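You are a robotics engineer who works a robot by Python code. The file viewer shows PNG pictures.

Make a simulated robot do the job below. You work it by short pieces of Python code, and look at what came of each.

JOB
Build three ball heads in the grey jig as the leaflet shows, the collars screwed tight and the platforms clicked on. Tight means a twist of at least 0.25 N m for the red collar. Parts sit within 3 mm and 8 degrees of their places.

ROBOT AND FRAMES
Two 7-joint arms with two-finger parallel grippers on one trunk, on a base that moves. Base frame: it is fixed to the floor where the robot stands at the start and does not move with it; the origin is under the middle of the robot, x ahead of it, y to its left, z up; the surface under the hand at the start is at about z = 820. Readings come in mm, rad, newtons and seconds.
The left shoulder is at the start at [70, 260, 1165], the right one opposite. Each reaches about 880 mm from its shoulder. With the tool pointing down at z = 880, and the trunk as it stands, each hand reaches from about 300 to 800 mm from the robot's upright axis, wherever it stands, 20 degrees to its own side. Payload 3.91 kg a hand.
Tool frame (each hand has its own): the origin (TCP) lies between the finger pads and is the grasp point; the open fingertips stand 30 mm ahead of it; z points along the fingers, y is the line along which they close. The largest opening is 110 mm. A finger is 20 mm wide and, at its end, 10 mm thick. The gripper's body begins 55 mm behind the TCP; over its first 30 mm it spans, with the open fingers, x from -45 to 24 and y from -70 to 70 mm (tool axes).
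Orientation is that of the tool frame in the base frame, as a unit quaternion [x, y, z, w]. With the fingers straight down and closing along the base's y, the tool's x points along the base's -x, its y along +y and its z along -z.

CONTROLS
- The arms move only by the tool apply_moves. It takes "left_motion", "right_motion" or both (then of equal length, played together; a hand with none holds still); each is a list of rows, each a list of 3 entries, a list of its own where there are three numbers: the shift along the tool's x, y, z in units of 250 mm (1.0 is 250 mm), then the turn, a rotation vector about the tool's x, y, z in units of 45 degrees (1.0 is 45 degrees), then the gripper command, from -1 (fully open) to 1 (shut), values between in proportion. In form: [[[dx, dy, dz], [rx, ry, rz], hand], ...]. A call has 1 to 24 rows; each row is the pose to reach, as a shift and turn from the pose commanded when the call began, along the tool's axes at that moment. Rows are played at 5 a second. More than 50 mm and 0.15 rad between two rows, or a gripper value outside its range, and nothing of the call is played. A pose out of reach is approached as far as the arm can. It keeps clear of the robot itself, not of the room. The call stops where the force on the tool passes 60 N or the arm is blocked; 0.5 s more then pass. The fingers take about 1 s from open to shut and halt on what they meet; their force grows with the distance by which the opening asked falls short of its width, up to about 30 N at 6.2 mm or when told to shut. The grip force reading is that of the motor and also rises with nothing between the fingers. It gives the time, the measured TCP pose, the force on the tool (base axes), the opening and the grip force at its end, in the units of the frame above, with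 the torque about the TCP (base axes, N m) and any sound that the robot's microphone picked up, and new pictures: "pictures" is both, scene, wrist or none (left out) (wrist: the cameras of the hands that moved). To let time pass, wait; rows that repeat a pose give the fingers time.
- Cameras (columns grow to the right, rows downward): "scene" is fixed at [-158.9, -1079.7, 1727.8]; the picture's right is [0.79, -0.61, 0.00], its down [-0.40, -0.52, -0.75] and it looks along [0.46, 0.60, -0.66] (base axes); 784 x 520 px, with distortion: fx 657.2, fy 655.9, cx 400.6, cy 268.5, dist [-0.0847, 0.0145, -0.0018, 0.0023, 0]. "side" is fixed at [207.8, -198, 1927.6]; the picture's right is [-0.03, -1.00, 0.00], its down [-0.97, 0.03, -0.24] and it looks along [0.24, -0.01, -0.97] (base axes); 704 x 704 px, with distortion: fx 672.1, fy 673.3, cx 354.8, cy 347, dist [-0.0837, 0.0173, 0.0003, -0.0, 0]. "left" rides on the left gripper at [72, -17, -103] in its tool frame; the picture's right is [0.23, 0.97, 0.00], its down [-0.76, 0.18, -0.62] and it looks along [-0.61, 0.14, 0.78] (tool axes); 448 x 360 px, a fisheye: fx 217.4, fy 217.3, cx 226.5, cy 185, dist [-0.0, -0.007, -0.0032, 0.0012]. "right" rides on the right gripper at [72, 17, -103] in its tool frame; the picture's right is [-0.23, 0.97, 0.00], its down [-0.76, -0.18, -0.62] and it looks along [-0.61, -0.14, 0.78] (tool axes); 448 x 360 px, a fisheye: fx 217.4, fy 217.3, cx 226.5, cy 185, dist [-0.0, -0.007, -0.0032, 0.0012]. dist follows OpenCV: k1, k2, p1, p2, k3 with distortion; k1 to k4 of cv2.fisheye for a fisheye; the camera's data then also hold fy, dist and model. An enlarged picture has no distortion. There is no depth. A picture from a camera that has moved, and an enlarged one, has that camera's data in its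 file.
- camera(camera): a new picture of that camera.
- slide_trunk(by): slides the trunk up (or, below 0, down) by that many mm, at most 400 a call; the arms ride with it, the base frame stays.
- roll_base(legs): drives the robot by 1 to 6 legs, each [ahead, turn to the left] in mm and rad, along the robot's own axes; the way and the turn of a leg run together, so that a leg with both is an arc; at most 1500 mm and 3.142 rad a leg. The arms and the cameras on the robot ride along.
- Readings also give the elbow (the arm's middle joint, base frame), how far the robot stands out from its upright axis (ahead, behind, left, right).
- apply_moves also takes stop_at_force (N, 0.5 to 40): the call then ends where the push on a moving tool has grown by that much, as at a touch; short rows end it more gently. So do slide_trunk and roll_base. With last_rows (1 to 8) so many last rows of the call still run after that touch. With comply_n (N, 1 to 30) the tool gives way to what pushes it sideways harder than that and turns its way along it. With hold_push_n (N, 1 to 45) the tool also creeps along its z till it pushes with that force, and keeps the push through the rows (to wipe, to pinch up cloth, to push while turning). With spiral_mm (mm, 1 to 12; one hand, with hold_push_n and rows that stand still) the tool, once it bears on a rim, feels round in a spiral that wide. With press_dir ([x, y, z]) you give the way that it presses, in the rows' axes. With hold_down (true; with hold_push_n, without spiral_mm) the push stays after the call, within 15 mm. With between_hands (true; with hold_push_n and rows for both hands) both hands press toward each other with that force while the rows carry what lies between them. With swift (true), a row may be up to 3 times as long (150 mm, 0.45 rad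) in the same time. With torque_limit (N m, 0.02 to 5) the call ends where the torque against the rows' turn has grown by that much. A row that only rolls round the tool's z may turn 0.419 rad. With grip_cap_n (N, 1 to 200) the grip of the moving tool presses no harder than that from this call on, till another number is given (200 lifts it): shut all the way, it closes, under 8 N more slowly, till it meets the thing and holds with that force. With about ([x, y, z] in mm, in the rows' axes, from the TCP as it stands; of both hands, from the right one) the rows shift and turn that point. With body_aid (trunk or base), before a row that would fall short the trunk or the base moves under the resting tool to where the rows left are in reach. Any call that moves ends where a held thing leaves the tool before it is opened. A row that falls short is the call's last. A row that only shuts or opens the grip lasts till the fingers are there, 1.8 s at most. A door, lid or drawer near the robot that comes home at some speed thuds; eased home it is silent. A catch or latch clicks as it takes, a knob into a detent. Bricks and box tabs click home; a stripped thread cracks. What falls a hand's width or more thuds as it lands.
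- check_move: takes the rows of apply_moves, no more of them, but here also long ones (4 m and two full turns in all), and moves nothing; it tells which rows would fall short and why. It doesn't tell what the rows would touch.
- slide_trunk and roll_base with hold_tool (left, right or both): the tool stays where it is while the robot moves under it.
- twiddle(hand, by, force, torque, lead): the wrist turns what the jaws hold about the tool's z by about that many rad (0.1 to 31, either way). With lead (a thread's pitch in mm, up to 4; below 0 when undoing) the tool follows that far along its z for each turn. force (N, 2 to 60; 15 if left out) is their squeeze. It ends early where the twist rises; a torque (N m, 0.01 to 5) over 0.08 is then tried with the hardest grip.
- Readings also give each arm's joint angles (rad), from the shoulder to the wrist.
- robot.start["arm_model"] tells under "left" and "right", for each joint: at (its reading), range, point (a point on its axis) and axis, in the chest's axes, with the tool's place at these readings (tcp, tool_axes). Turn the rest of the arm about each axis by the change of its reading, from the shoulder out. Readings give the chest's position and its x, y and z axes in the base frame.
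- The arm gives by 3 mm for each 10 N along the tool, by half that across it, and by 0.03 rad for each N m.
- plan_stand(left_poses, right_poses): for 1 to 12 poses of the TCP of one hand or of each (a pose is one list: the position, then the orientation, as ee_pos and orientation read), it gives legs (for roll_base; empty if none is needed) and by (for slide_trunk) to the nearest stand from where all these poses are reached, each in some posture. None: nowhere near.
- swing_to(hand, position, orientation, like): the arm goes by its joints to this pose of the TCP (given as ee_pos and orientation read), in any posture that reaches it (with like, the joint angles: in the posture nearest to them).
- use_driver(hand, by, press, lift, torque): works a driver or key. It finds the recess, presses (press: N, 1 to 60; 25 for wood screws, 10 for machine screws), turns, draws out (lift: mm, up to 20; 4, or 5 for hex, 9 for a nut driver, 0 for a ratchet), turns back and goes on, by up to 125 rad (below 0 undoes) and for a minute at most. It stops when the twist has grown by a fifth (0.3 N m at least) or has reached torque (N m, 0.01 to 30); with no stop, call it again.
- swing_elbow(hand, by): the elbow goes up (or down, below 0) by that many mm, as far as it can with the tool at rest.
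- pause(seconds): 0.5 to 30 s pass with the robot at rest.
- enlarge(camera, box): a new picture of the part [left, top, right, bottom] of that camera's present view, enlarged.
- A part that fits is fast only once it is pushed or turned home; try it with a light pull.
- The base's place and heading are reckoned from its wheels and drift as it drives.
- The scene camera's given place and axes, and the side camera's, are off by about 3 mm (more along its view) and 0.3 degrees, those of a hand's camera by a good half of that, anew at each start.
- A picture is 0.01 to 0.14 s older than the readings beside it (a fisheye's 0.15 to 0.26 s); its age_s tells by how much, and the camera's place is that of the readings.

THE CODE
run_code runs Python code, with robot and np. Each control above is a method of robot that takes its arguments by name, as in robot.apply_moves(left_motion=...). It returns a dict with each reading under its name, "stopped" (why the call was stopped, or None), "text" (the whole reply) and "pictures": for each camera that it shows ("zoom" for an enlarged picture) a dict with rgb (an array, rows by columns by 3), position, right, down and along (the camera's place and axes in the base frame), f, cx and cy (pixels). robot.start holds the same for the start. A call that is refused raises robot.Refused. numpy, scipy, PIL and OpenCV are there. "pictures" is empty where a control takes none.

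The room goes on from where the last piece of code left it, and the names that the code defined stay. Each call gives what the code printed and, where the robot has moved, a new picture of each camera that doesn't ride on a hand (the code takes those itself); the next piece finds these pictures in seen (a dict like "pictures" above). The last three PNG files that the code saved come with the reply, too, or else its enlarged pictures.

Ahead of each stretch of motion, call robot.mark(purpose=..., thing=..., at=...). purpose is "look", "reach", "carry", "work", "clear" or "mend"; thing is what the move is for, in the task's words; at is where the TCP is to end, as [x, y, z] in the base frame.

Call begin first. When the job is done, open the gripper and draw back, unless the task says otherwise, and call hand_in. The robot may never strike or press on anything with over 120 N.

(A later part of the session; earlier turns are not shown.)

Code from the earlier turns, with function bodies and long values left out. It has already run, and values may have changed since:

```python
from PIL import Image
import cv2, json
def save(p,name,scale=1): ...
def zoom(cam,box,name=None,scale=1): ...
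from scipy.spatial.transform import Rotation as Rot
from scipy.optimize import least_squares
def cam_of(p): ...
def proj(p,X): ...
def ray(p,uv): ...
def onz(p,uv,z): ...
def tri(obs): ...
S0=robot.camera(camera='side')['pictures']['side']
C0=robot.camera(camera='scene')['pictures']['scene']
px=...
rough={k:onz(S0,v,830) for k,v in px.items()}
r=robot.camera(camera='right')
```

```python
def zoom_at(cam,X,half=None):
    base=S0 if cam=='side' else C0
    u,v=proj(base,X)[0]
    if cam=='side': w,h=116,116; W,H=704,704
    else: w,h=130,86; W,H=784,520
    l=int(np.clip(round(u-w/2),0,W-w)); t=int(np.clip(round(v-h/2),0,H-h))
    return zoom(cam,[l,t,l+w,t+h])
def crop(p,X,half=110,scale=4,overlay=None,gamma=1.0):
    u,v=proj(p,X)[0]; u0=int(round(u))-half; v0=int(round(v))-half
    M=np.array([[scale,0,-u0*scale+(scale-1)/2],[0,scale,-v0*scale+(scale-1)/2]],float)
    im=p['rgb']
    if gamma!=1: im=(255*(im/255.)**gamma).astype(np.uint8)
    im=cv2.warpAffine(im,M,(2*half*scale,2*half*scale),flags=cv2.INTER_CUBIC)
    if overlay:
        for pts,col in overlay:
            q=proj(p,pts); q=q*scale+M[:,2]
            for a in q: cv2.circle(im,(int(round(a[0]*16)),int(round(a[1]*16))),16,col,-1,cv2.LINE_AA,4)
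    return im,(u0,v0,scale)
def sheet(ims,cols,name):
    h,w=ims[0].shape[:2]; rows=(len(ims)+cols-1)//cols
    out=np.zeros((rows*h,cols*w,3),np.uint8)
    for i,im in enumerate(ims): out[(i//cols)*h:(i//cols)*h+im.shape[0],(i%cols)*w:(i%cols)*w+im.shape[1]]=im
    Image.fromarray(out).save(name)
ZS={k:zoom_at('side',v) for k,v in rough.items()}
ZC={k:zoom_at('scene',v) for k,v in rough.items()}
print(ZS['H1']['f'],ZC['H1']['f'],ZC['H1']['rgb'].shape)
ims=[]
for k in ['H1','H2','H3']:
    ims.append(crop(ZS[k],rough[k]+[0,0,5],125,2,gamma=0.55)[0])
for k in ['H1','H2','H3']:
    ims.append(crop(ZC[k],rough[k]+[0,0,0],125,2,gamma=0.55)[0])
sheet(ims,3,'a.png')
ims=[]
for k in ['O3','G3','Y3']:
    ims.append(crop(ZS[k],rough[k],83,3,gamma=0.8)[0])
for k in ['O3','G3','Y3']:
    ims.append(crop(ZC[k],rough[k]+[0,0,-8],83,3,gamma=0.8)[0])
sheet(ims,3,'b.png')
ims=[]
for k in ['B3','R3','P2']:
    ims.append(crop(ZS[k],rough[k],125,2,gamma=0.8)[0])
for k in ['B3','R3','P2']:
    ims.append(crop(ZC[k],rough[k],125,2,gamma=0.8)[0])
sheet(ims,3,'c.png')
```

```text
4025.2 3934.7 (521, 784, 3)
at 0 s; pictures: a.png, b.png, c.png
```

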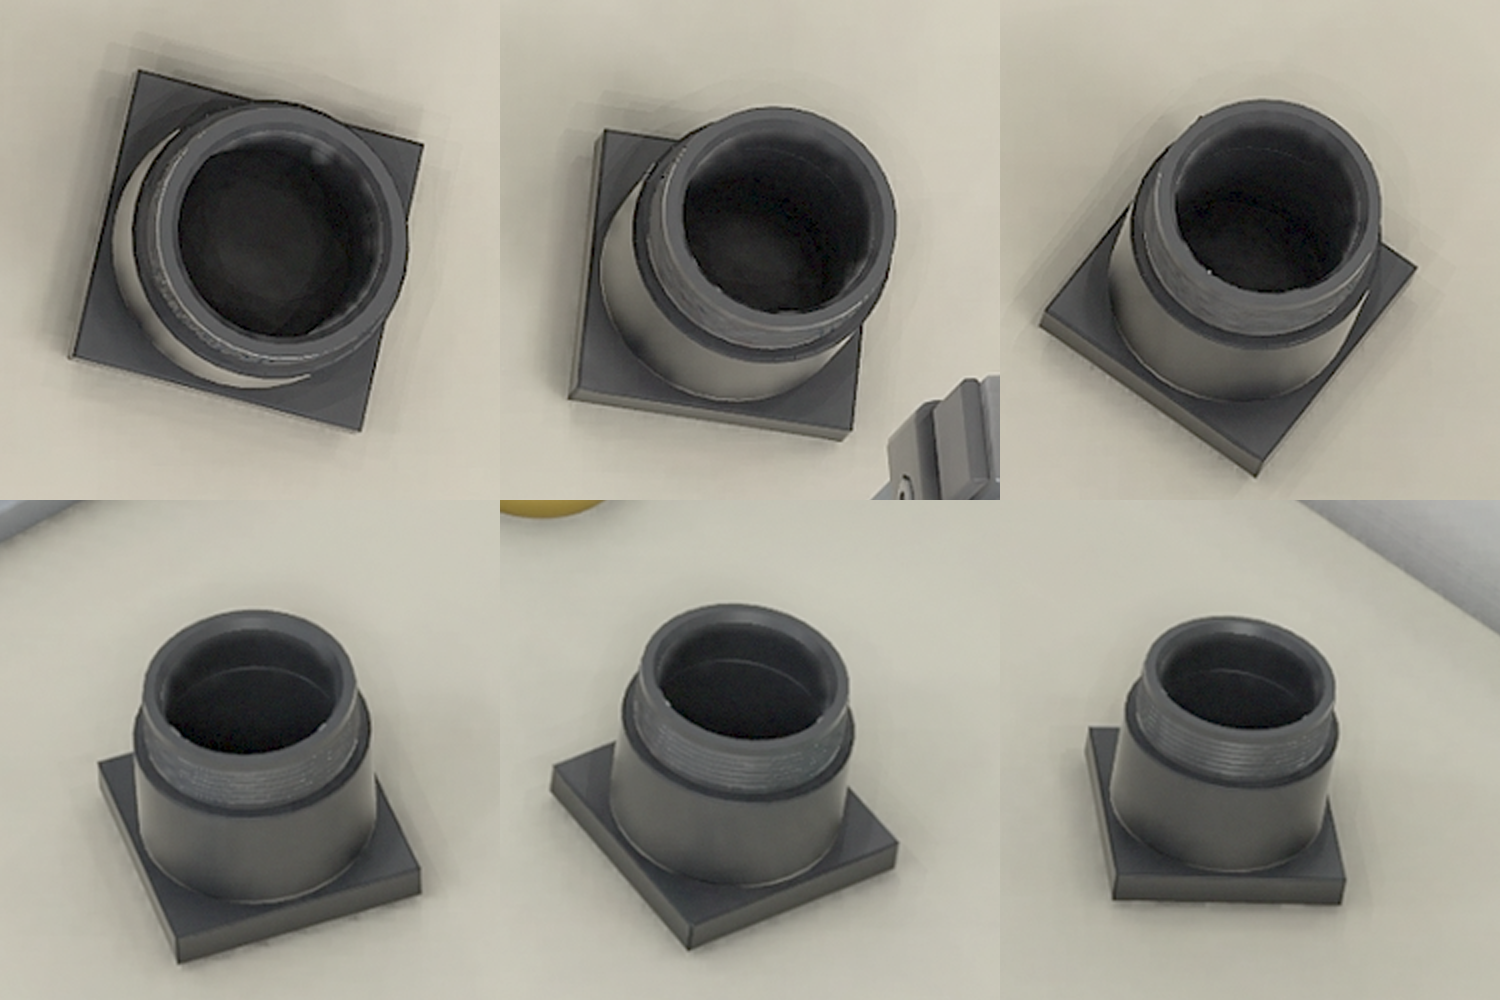

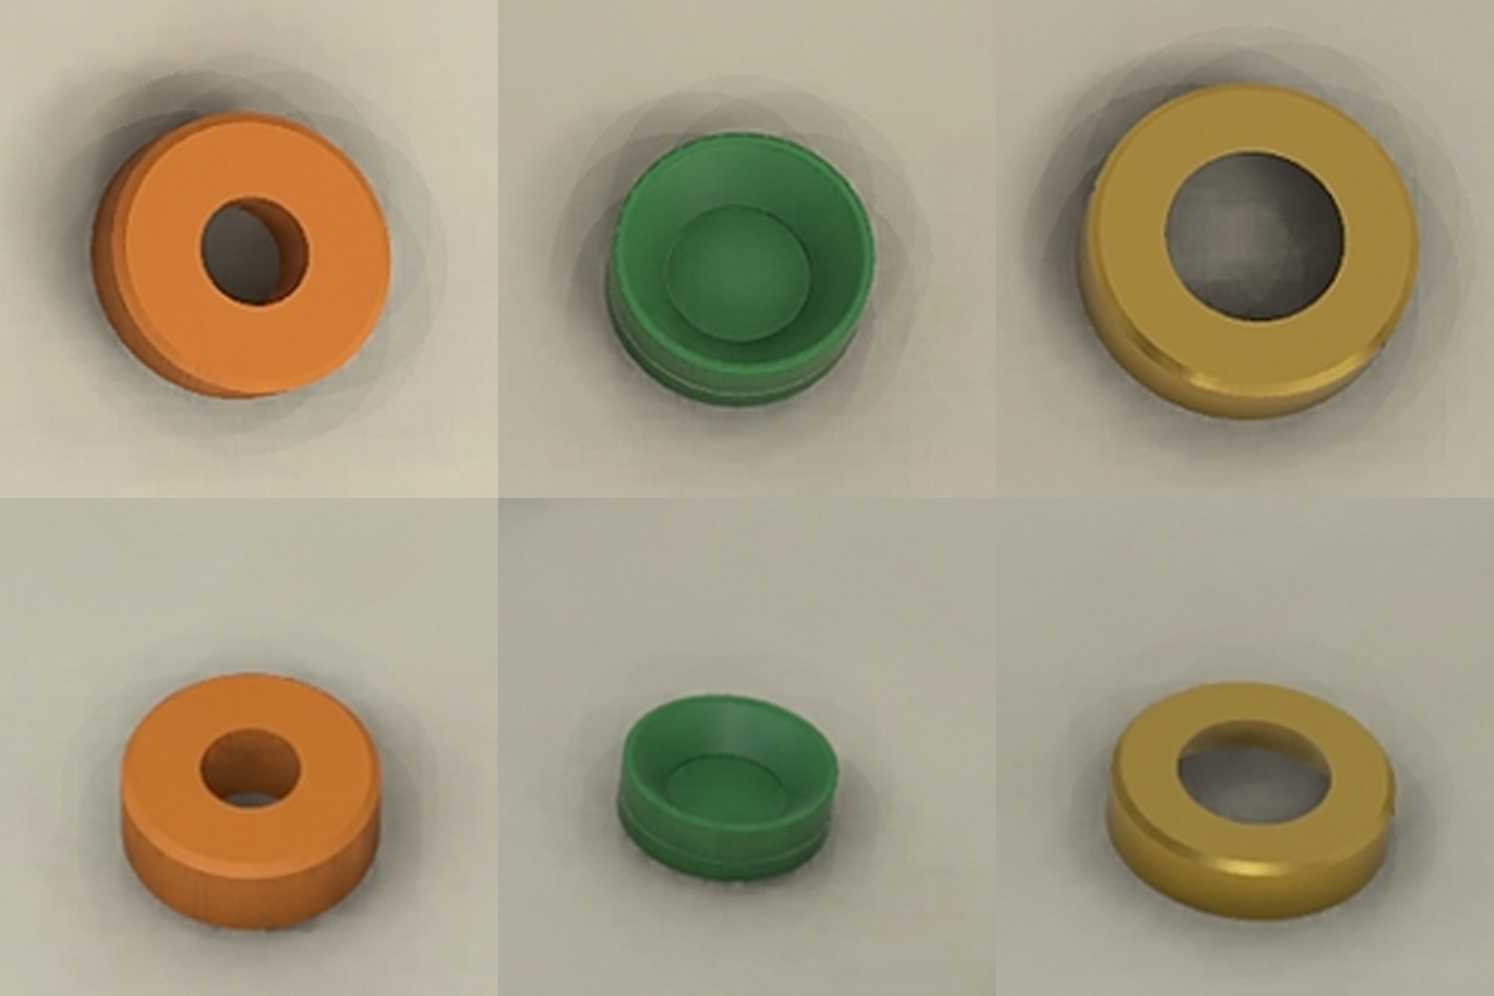

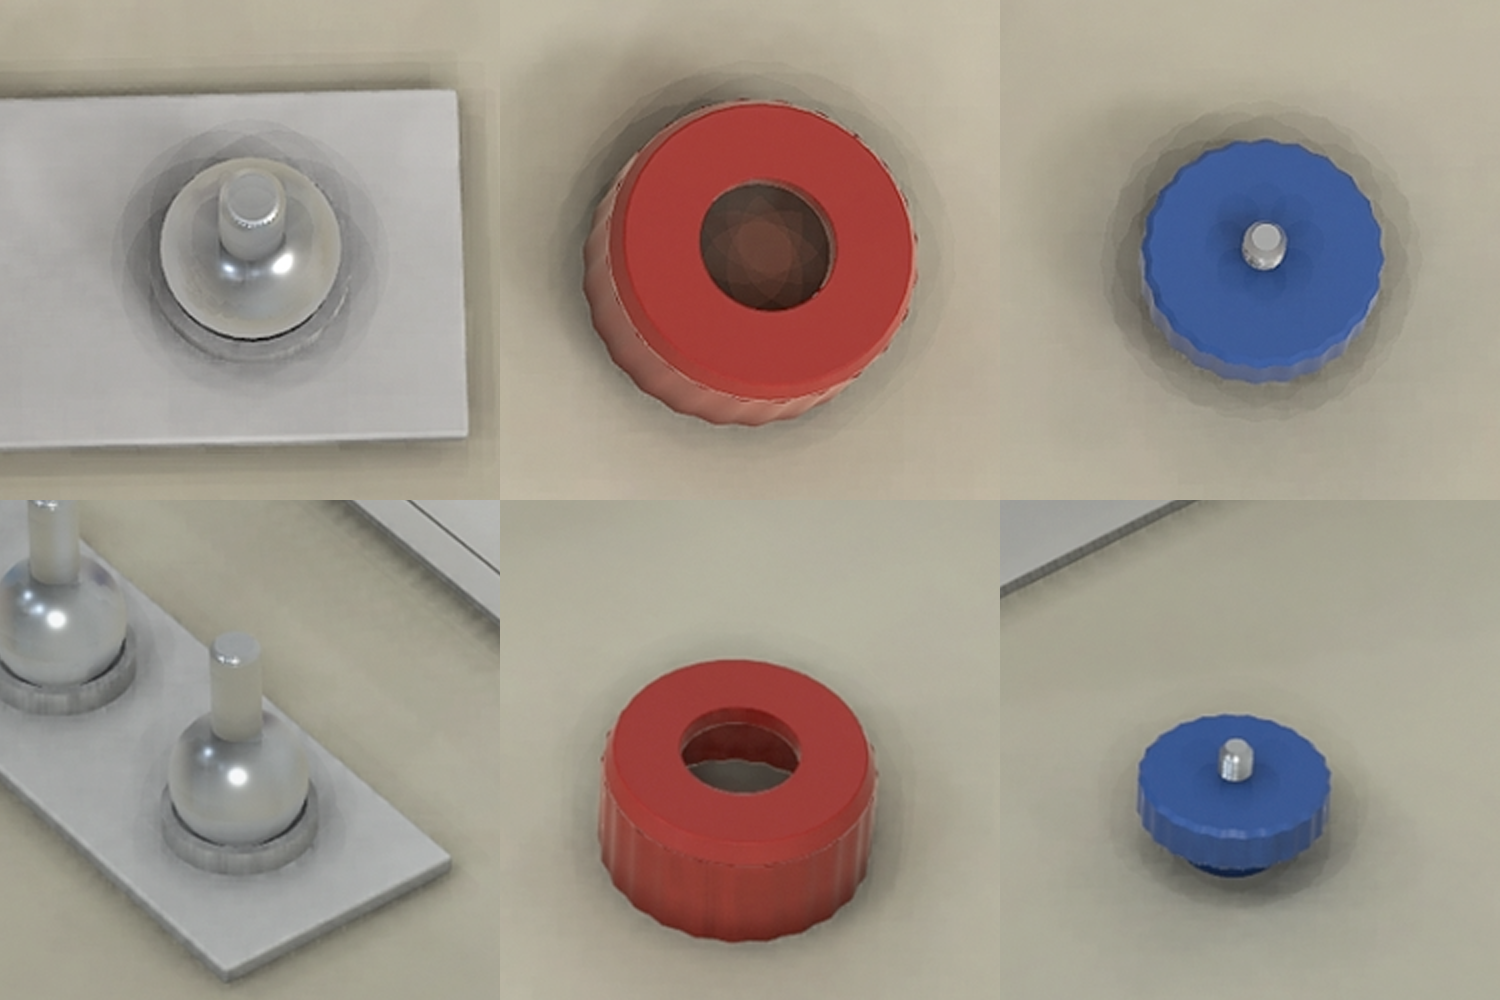

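```python
from scipy import ndimage as ndi
def score_img(rgb,kind):
    f=cv2.GaussianBlur(rgb.astype(np.float32),(0,0),0.7); R,G,B=f[...,0],f[...,1],f[...,2]; s=R+G+B+15
    if kind=='O': return (R-B)/s,0.26
    if kind=='Y': return (R-B)/s,0.21
    if kind=='R': return (R-G)/s,0.10
    if kind=='G': return (G-R)/s,0.10
    if kind=='P': return (B-R)/s,0.12
def contour(p,X,kind,half=110,thr=None):
    u,v=proj(p,X)[0]; u0=max(int(u)-half,0); v0=max(int(v)-half,0)
    sub=p['rgb'][v0:int(v)+half,u0:int(u)+half]
    sc,t=score_img(sub,kind)
    if thr is not None: t=thr
    k=4
    sc=cv2.resize(sc,None,fx=k,fy=k,interpolation=cv2.INTER_LINEAR)
    m=ndi.binary_opening(sc>t,iterations=3)
    lab,n=ndi.label(m)
    best=None
    for i in range(1,n+1):
        ys,xs=np.nonzero(lab==i)
        if len(xs)<500*k: continue
        d=np.hypot(xs.mean()/k+u0-u,ys.mean()/k+v0-v)
        if best is None or d<best[0]: best=(d,i)
    c,_=cv2.findContours((lab==best[1]).astype(np.uint8),cv2.RETR_EXTERNAL,cv2.CHAIN_APPROX_NONE)
    c=max(c,key=len)[:,0,:].astype(float)
    return (c+0.5)/k-0.5+[u0,v0]
ang=np.linspace(0,2*np.pi,48,endpoint=False); DIRS=np.stack([np.cos(ang),np.sin(ang)],1)
def circ(x,y,z,r,n=120):
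    a=np.linspace(0,2*np.pi,n,endpoint=False); return np.stack([x+r*np.cos(a),y+r*np.sin(a),np.full(n,z)],1)
def supp(uv): return (uv@DIRS.T).max(0)
CT={}
for k in rough:
    if k[0] in 'OYRGP':
        CT[('side',k)]=contour(ZS[k],rough[k],k[0])
        if k not in ('G2','R2','P3'): CT[('scene',k)]=contour(ZC[k],rough[k]+[0,0,-5],k[0])
ims=[]
for (c,k),ct in CT.items():
    p=(ZS if c=='side' else ZC)[k]
    im,(u0,v0,s)=crop(p,rough[k]+[0,0,0 if c=='side' else -4],100,1)
    for a in ct[::12]: cv2.circle(im,(int(round(a[0]-u0)),int(round(a[1]-v0))),0,(255,255,255),-1)
    ims.append(im)
sheet(ims,7,'a.png')
```

```text
at 0 s; pictures: a.png
```

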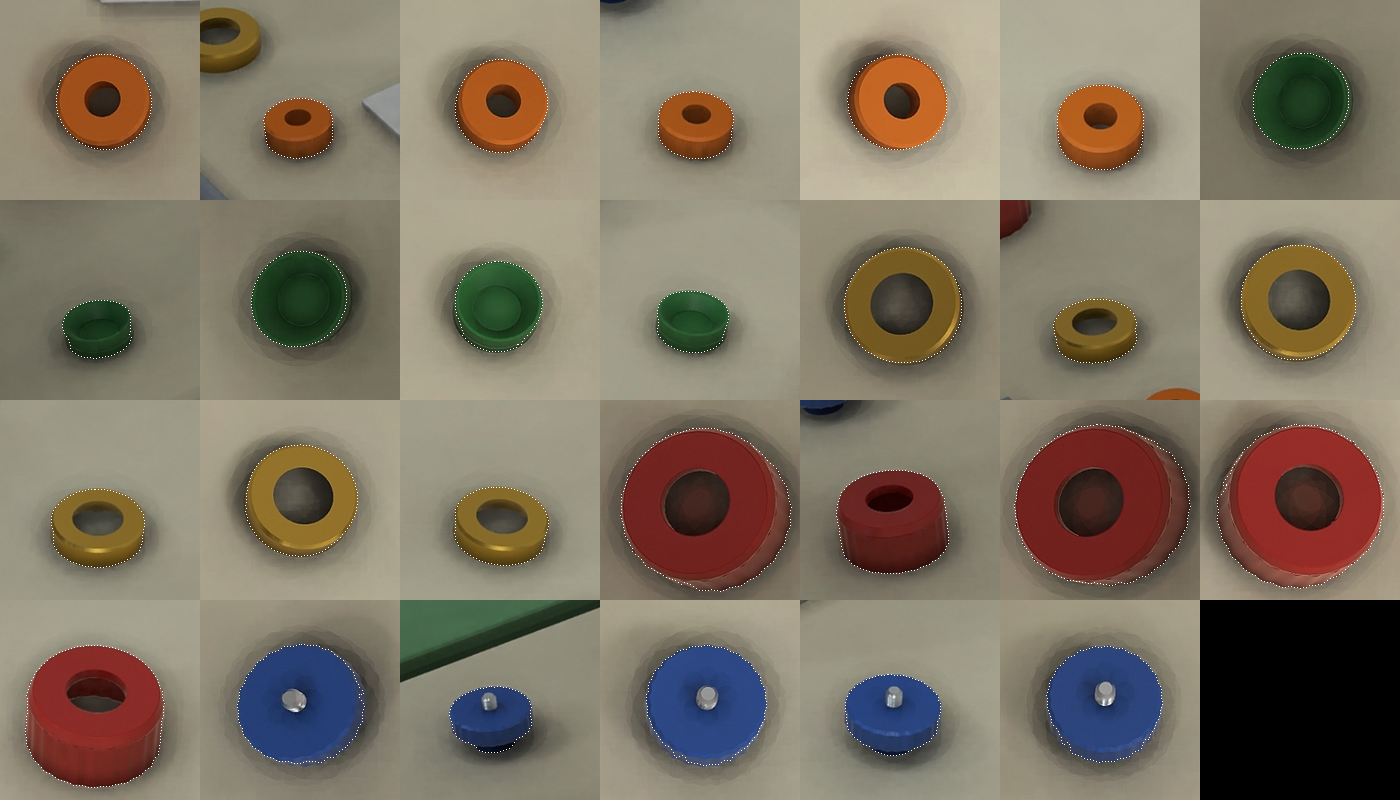

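```python
def corr(p,c):
    # c: 3 shift (mm), 3 rot (deg), base axes
    R=Rot.from_rotvec(np.radians(c[3:6])).as_matrix(); q=dict(p)
    q['position']=np.array(p['position'])+c[:3]
    for n in ('right','down','along'): q[n]=R@np.array(p[n])
    return q
def model(kind,x,y,zt,D):
    if kind in 'OYRG':
        r,h=D[kind]; ch={'O':0.8,'Y':0.9,'R':1.8,'G':0.3}[kind]
        return np.vstack([circ(x,y,zt+(0.5 if kind!='R' else 0),r),circ(x,y,zt+h-ch,r),circ(x,y,zt+h,r-ch)])
    if kind=='P':
        r,h1,h2,rb=D['P']
        return np.vstack([circ(x,y,zt+h1,r),circ(x,y,zt+h2,r),circ(x,y,zt,rb)])
names=[k for k in rough if k[0] in 'OYRGP']
def unpack(v):
    cs,cc=v[:6],v[6:12]; zt=v[12]
    D={'O':v[13:15],'Y':v[15:17],'R':v[17:19],'G':v[19:21],'P':v[21:25]}
    P={k:v[25+2*i:27+2*i] for i,k in enumerate(names)}
    return cs,cc,zt,D,P
def res(v):
    cs,cc,zt,D,P=unpack(v); out=[]
    for (c,k),ct in CT.items():
        p=corr(ZS[k],cs) if c=='side' else corr(ZC[k],cc)
        out.append((supp(proj(p,model(k[0],*P[k],zt,D)))-supp(ct))/2)
    out+= [cs[:3]/2.5,cs[3:]/0.2,cc[:3]/2.5,cc[3:]/0.2,[(zt-820)/5]]
    return np.concatenate(out)
v0=np.r_[np.zeros(12),820,12.5,10,15.5,8,21,24,12.5,8,17,10,18,8,np.concatenate([rough[k][:2] for k in names])]
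s=least_squares(res,v0,loss='soft_l1')
cs,cc,zt,D,P=unpack(s.x)
print(cs.round(2),cc.round(2),zt,{k:v.round(2) for k,v in D.items()}); print({k:v.round(1) for k,v in P.items()}); print(np.std(s.fun)*2)
ims=[crop(ZS[k],rough[k],125,2,gamma=0.7)[0] for k in ['N1','N2','N3']]+[crop(ZC[k],rough[k]+[0,0,-3],125,2,gamma=0.7)[0] for k in ['N1','N2','N3']]
sheet(ims,3,'a.png')
FR=np.array(robot.start['right_ee_pos']); FL=np.array(robot.start['left_ee_pos'])
ZF={'sR':zoom_at('side',FR+[0,55,0]),'cR1':zoom_at('scene',FR+[0,55,0]),'cR2':zoom_at('scene',FR+[0,-55,0]),'sL':zoom_at('side',FL+[0,-55,0])}
sheet([ZF['sR']['rgb'],ZF['sL']['rgb']],2,'b.png')
sheet([ZF['cR1']['rgb'],ZF['cR2']['rgb']],2,'c.png')
```

```text
[ 0.16 -0.07 -3.01 -0.02  0.12  0.14] [-0.16  0.07  5.9   0.14  0.08 -0.11] 818.4107302589204 {'O': array([12.58,  9.61]), 'Y': array([15.78,  7.48]), 'R': array([21.36, 20.84]), 'G': array([12.34,  9.17]), 'P': array([16.74,  8.95, 16.07,  8.87])}
{'O1': array([404.7, -76.1]), 'O2': array([ 553. , -369.3]), 'O3': array([ 295.4, -497.4]), 'G1': array([279.7,  37.9]), 'G2': array([256.3, 118.2]), 'G3': array([ 703.8, -365.8]), 'Y1': array([410.7, -10.6]), 'Y2': array([ 460.3, -325.5]), 'Y3': array([ 587.8, -429.5]), 'R1': array([416.5,  88.1]), 'R2': array([319.6, 155.9]), 'R3': array([ 442.2, -454.3]), 'P1': array([443.7, 193.2]), 'P2': array([ 581.9, -292.3]), 'P3': array([ 730.5, -270.6])}
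0.6837922176335006
at 0 s; pictures: a.png, b.png, c.png
```

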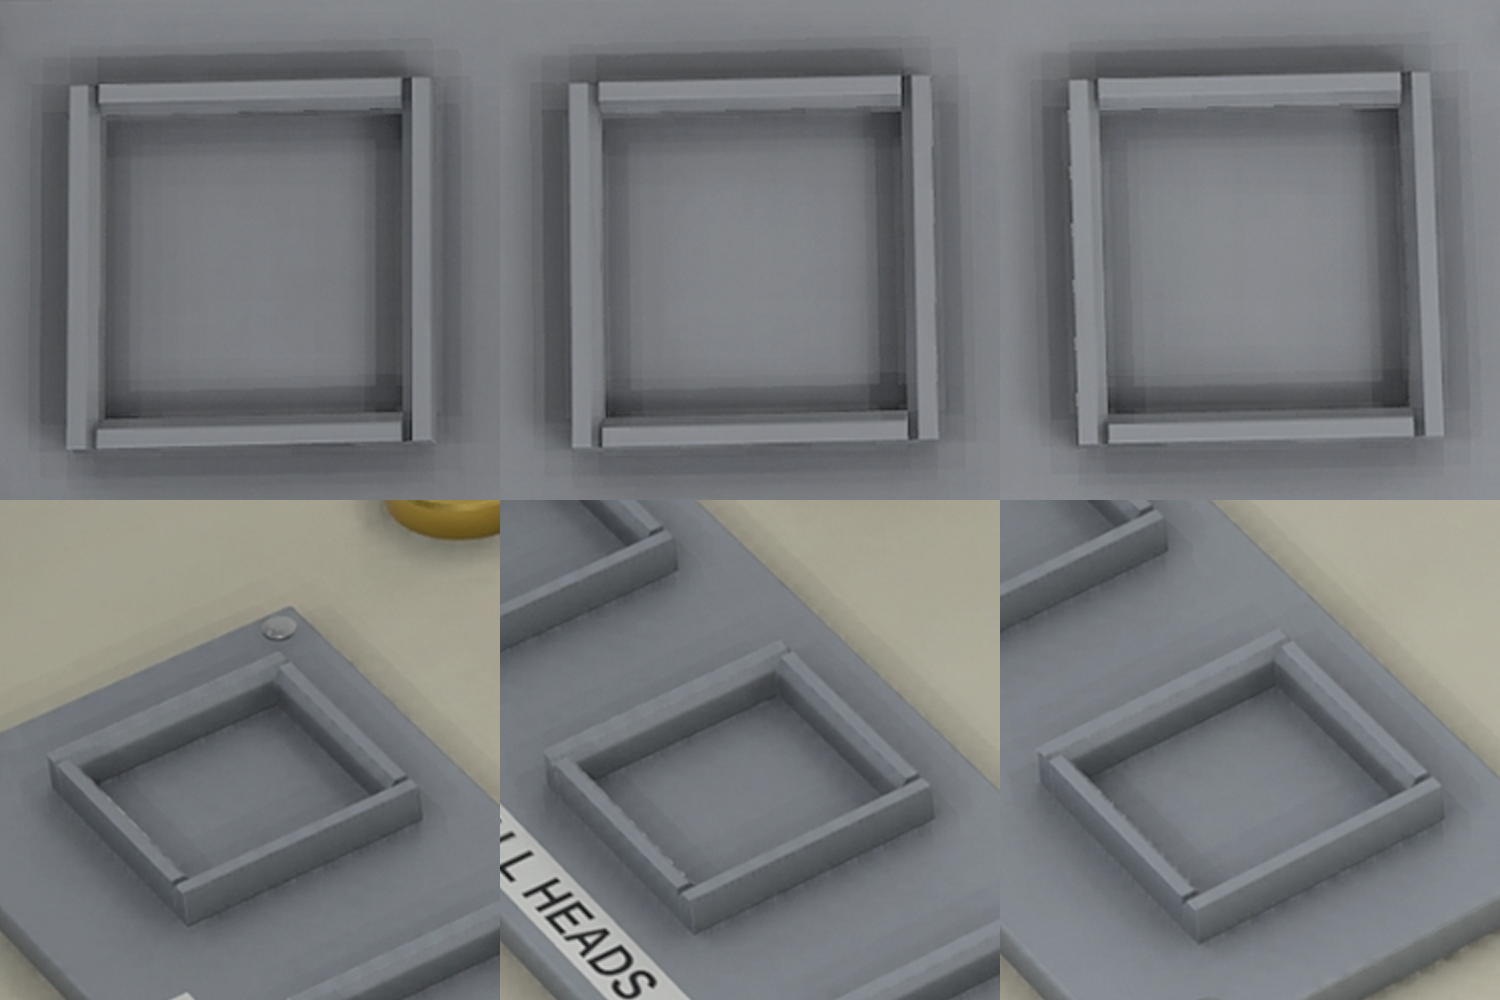

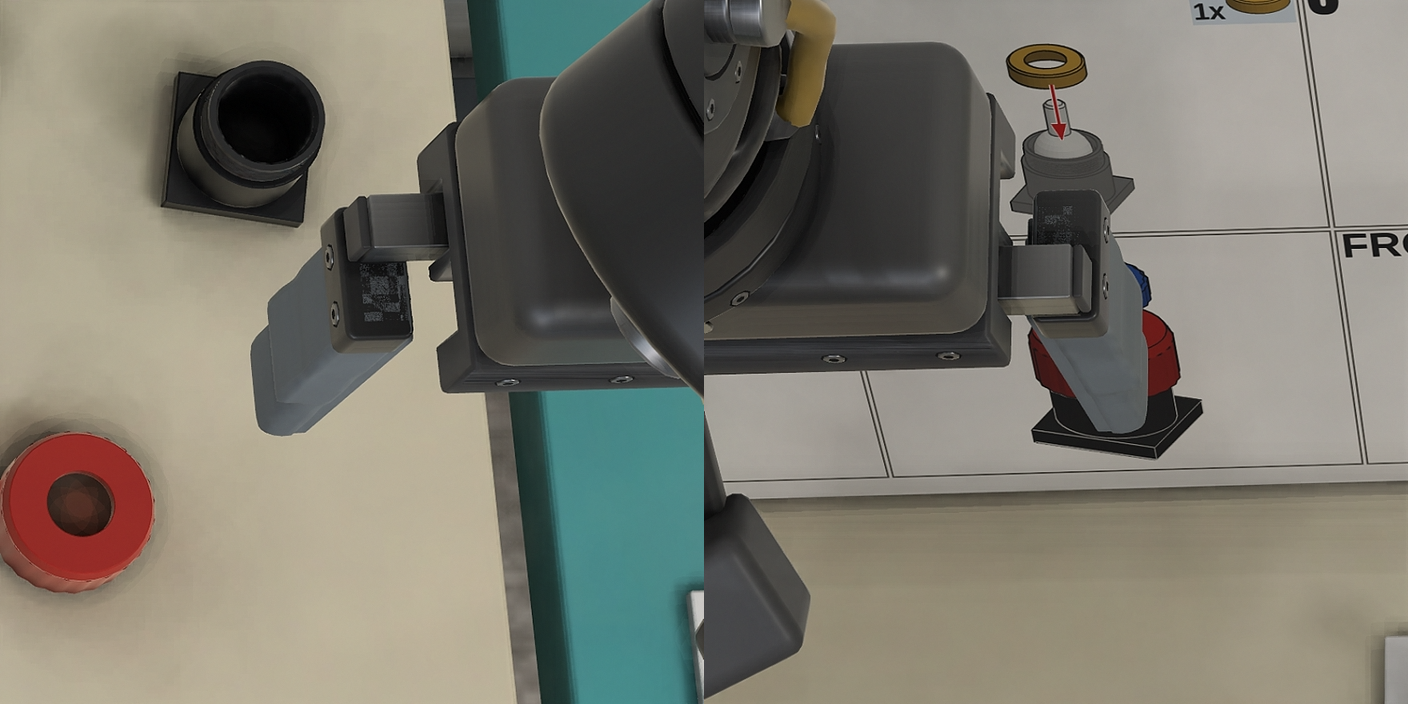

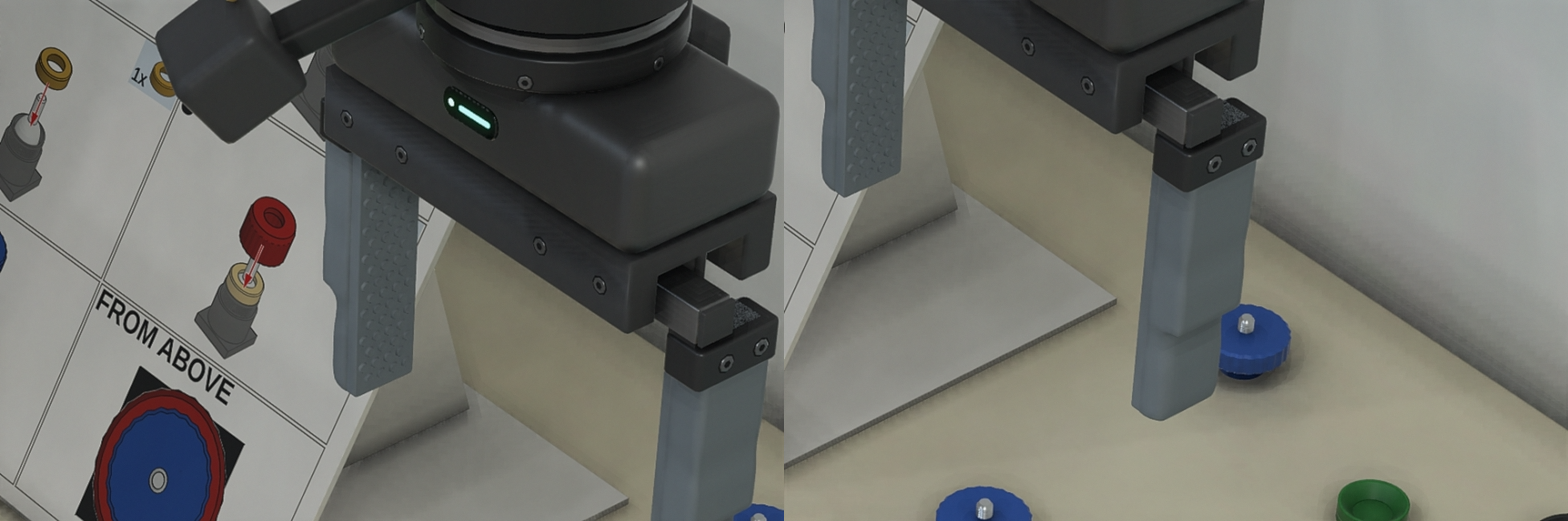

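```python
def Tof(r,h):
    return np.array(r[h+'_ee_pos'],float),Rot.from_quat(r[h+'_orientation']).as_matrix()
def line(a,b,n=25): return np.linspace(a,b,n)
def finger_pts(pos,R,op):
    L=[]
    for s in (1,-1):
        y0=s*op/2;y1=s*(op/2+10)
        c=[(-10,y0),(10,y0),(10,y1),(-10,y1)]
        for i in range(4):
            a=c[i];b=c[(i+1)%4]
            L.append(line([a[0],a[1],30],[b[0],b[1],30],12)); L.append(line([a[0],a[1],30],[a[0],a[1],0],12))
    return np.vstack(L)@R.T+pos
pR,RR=Tof(robot.start,'right'); pL,RL=Tof(robot.start,'left')
fR=finger_pts(pR,RR,110); fL=finger_pts(pL,RL,110)
ims=[]
for key,c,X,f in [('sR',cs,pR+[0,60,-20],fR),('sL',cs,pL+[0,-60,-20],fL),('cR1',cc,pR+[0,60,-20],fR),('cR2',cc,pR+[0,-60,-20],fR)]:
    ims.append(crop(corr(ZF[key],c),X,110,3,overlay=[(f,(255,0,0))],gamma=0.7)[0])
sheet(ims,2,'a.png')
p=zoom('left',[130,10,250,110],'b.png',2); print({k:v for k,v in p.items() if k!='rgb'},p['rgb'].shape)
p=zoom('right',[200,60,320,160],'c.png',2)
```

```text
{'position': array([ 385.6,  -12.9, 1270.9]), 'right': array([-2.265e-01,  9.740e-01,  2.000e-04]), 'down': array([0.7619, 0.1771, 0.623 ]), 'along': array([ 0.6068,  0.1413, -0.7823]), 'f': 557.9, 'cx': 363.3, 'cy': 649.1, 'age_s': 0.204} (448, 448, 3)
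at 0 s; pictures: a.png, b.png, c.png
```

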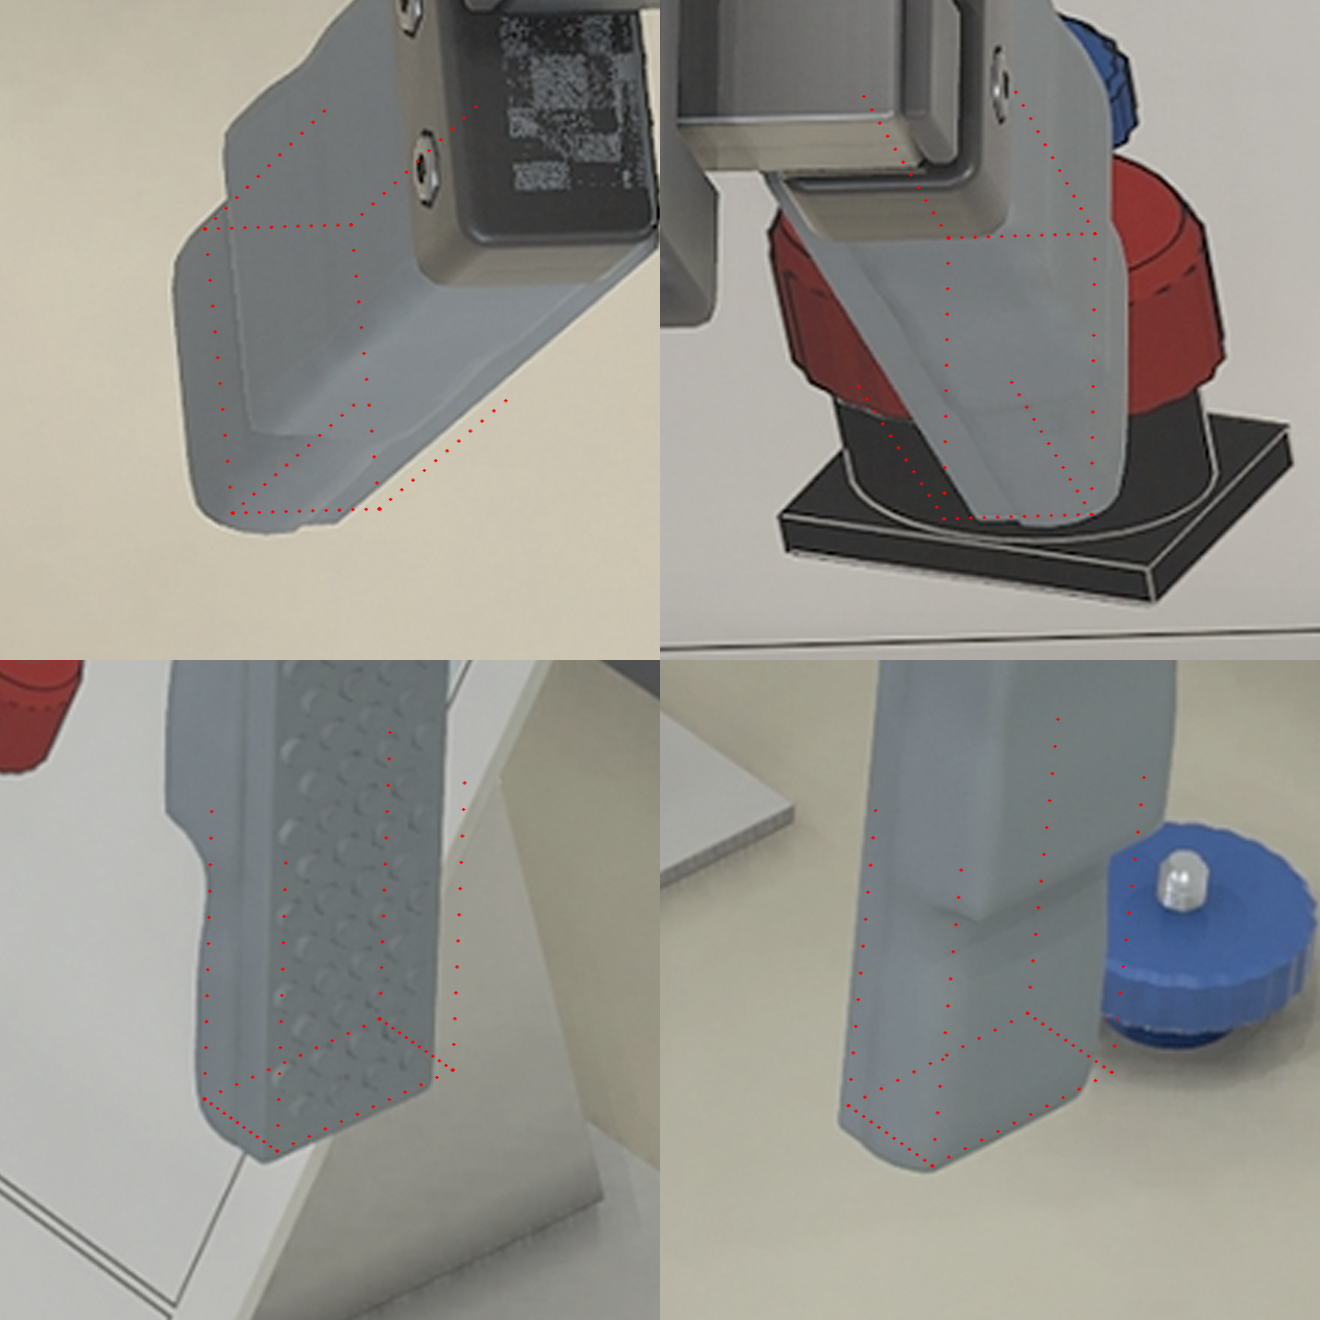

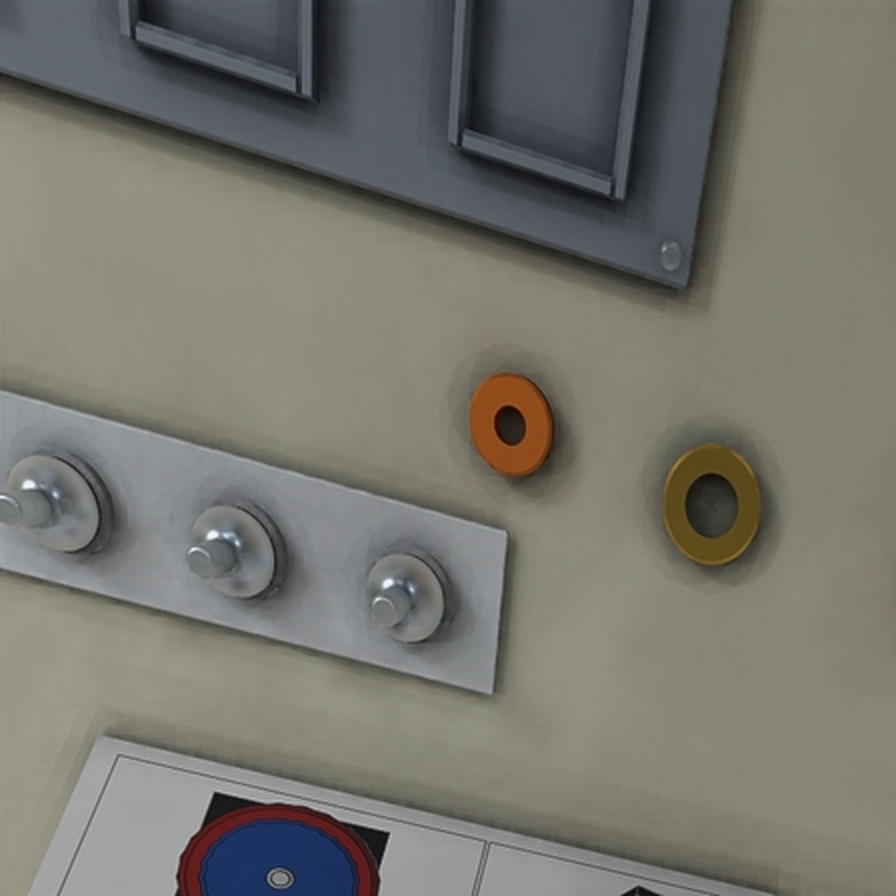

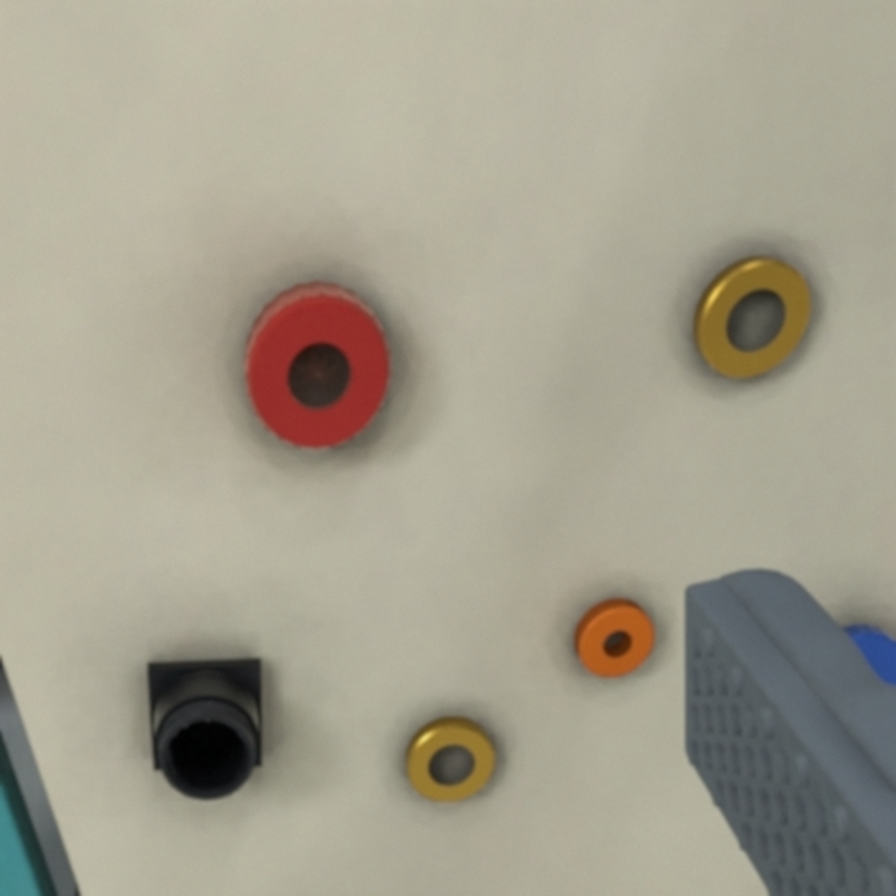

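```python
def wzoom(h,X,size=60,base=None):
    if base is None: base=robot.camera(camera=h)['pictures'][h]
    u,v=proj(base,X)[0]
    l=int(np.clip(round(u-size/2),0,448-size)); t=int(np.clip(round(v-size/2),0,360-size))
    return zoom(h,[l,t,l+size,t+size])
WL0=robot.camera(camera='left')['pictures']['left']; WR0=robot.camera(camera='right')['pictures']['right']
ZW={}
cen={k:np.r_[P[k],826] for k in names}
for h,ks,b in [('left',['O1','Y1','R1','R2','P1','Y2','R3','O2','P2','Y3','G3'],WL0),('right',['O3','R3','Y2','O2','Y3','G3','O1','Y1'],WR0)]:
    for k in ks: ZW[(h,k)]=wzoom(h,cen[k],60,b)
ims=[]
CW={}
for (h,k),p in ZW.items():
    try:
        ct=contour(p,cen[k],k[0],half=130); CW[(h,k)]=ct
    except Exception as e: print(h,k,e); continue
    im,(u0,v0,s)=crop(p,cen[k],130,1)
    for a in ct[::12]: cv2.circle(im,(int(round(a[0]-u0)),int(round(a[1]-v0))),0,(255,255,255),-1)
    cv2.putText(im,f"{h} {k} {p['f']:.0f}",(5,15),0,0.5,(255,255,255))
    ims.append(im)
sheet(ims,5,'a.png')
ims=[];ZT={}
for h,b,pp,RRR,f in [('left',WL0,pL,RL,fL),('right',WR0,pR,RR,fR)]:
    for s_ in (-1,1):
        X=pp+RRR@np.array([0,s_*55,24]); p=wzoom(h,X,74,b); ZT[(h,s_)]=p
        ims.append(crop(p,X,165,2,overlay=[(f,(255,0,0))],gamma=0.7)[0])
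sheet(ims,2,'b.png')
```

```text
at 0 s; pictures: a.png, b.png
```

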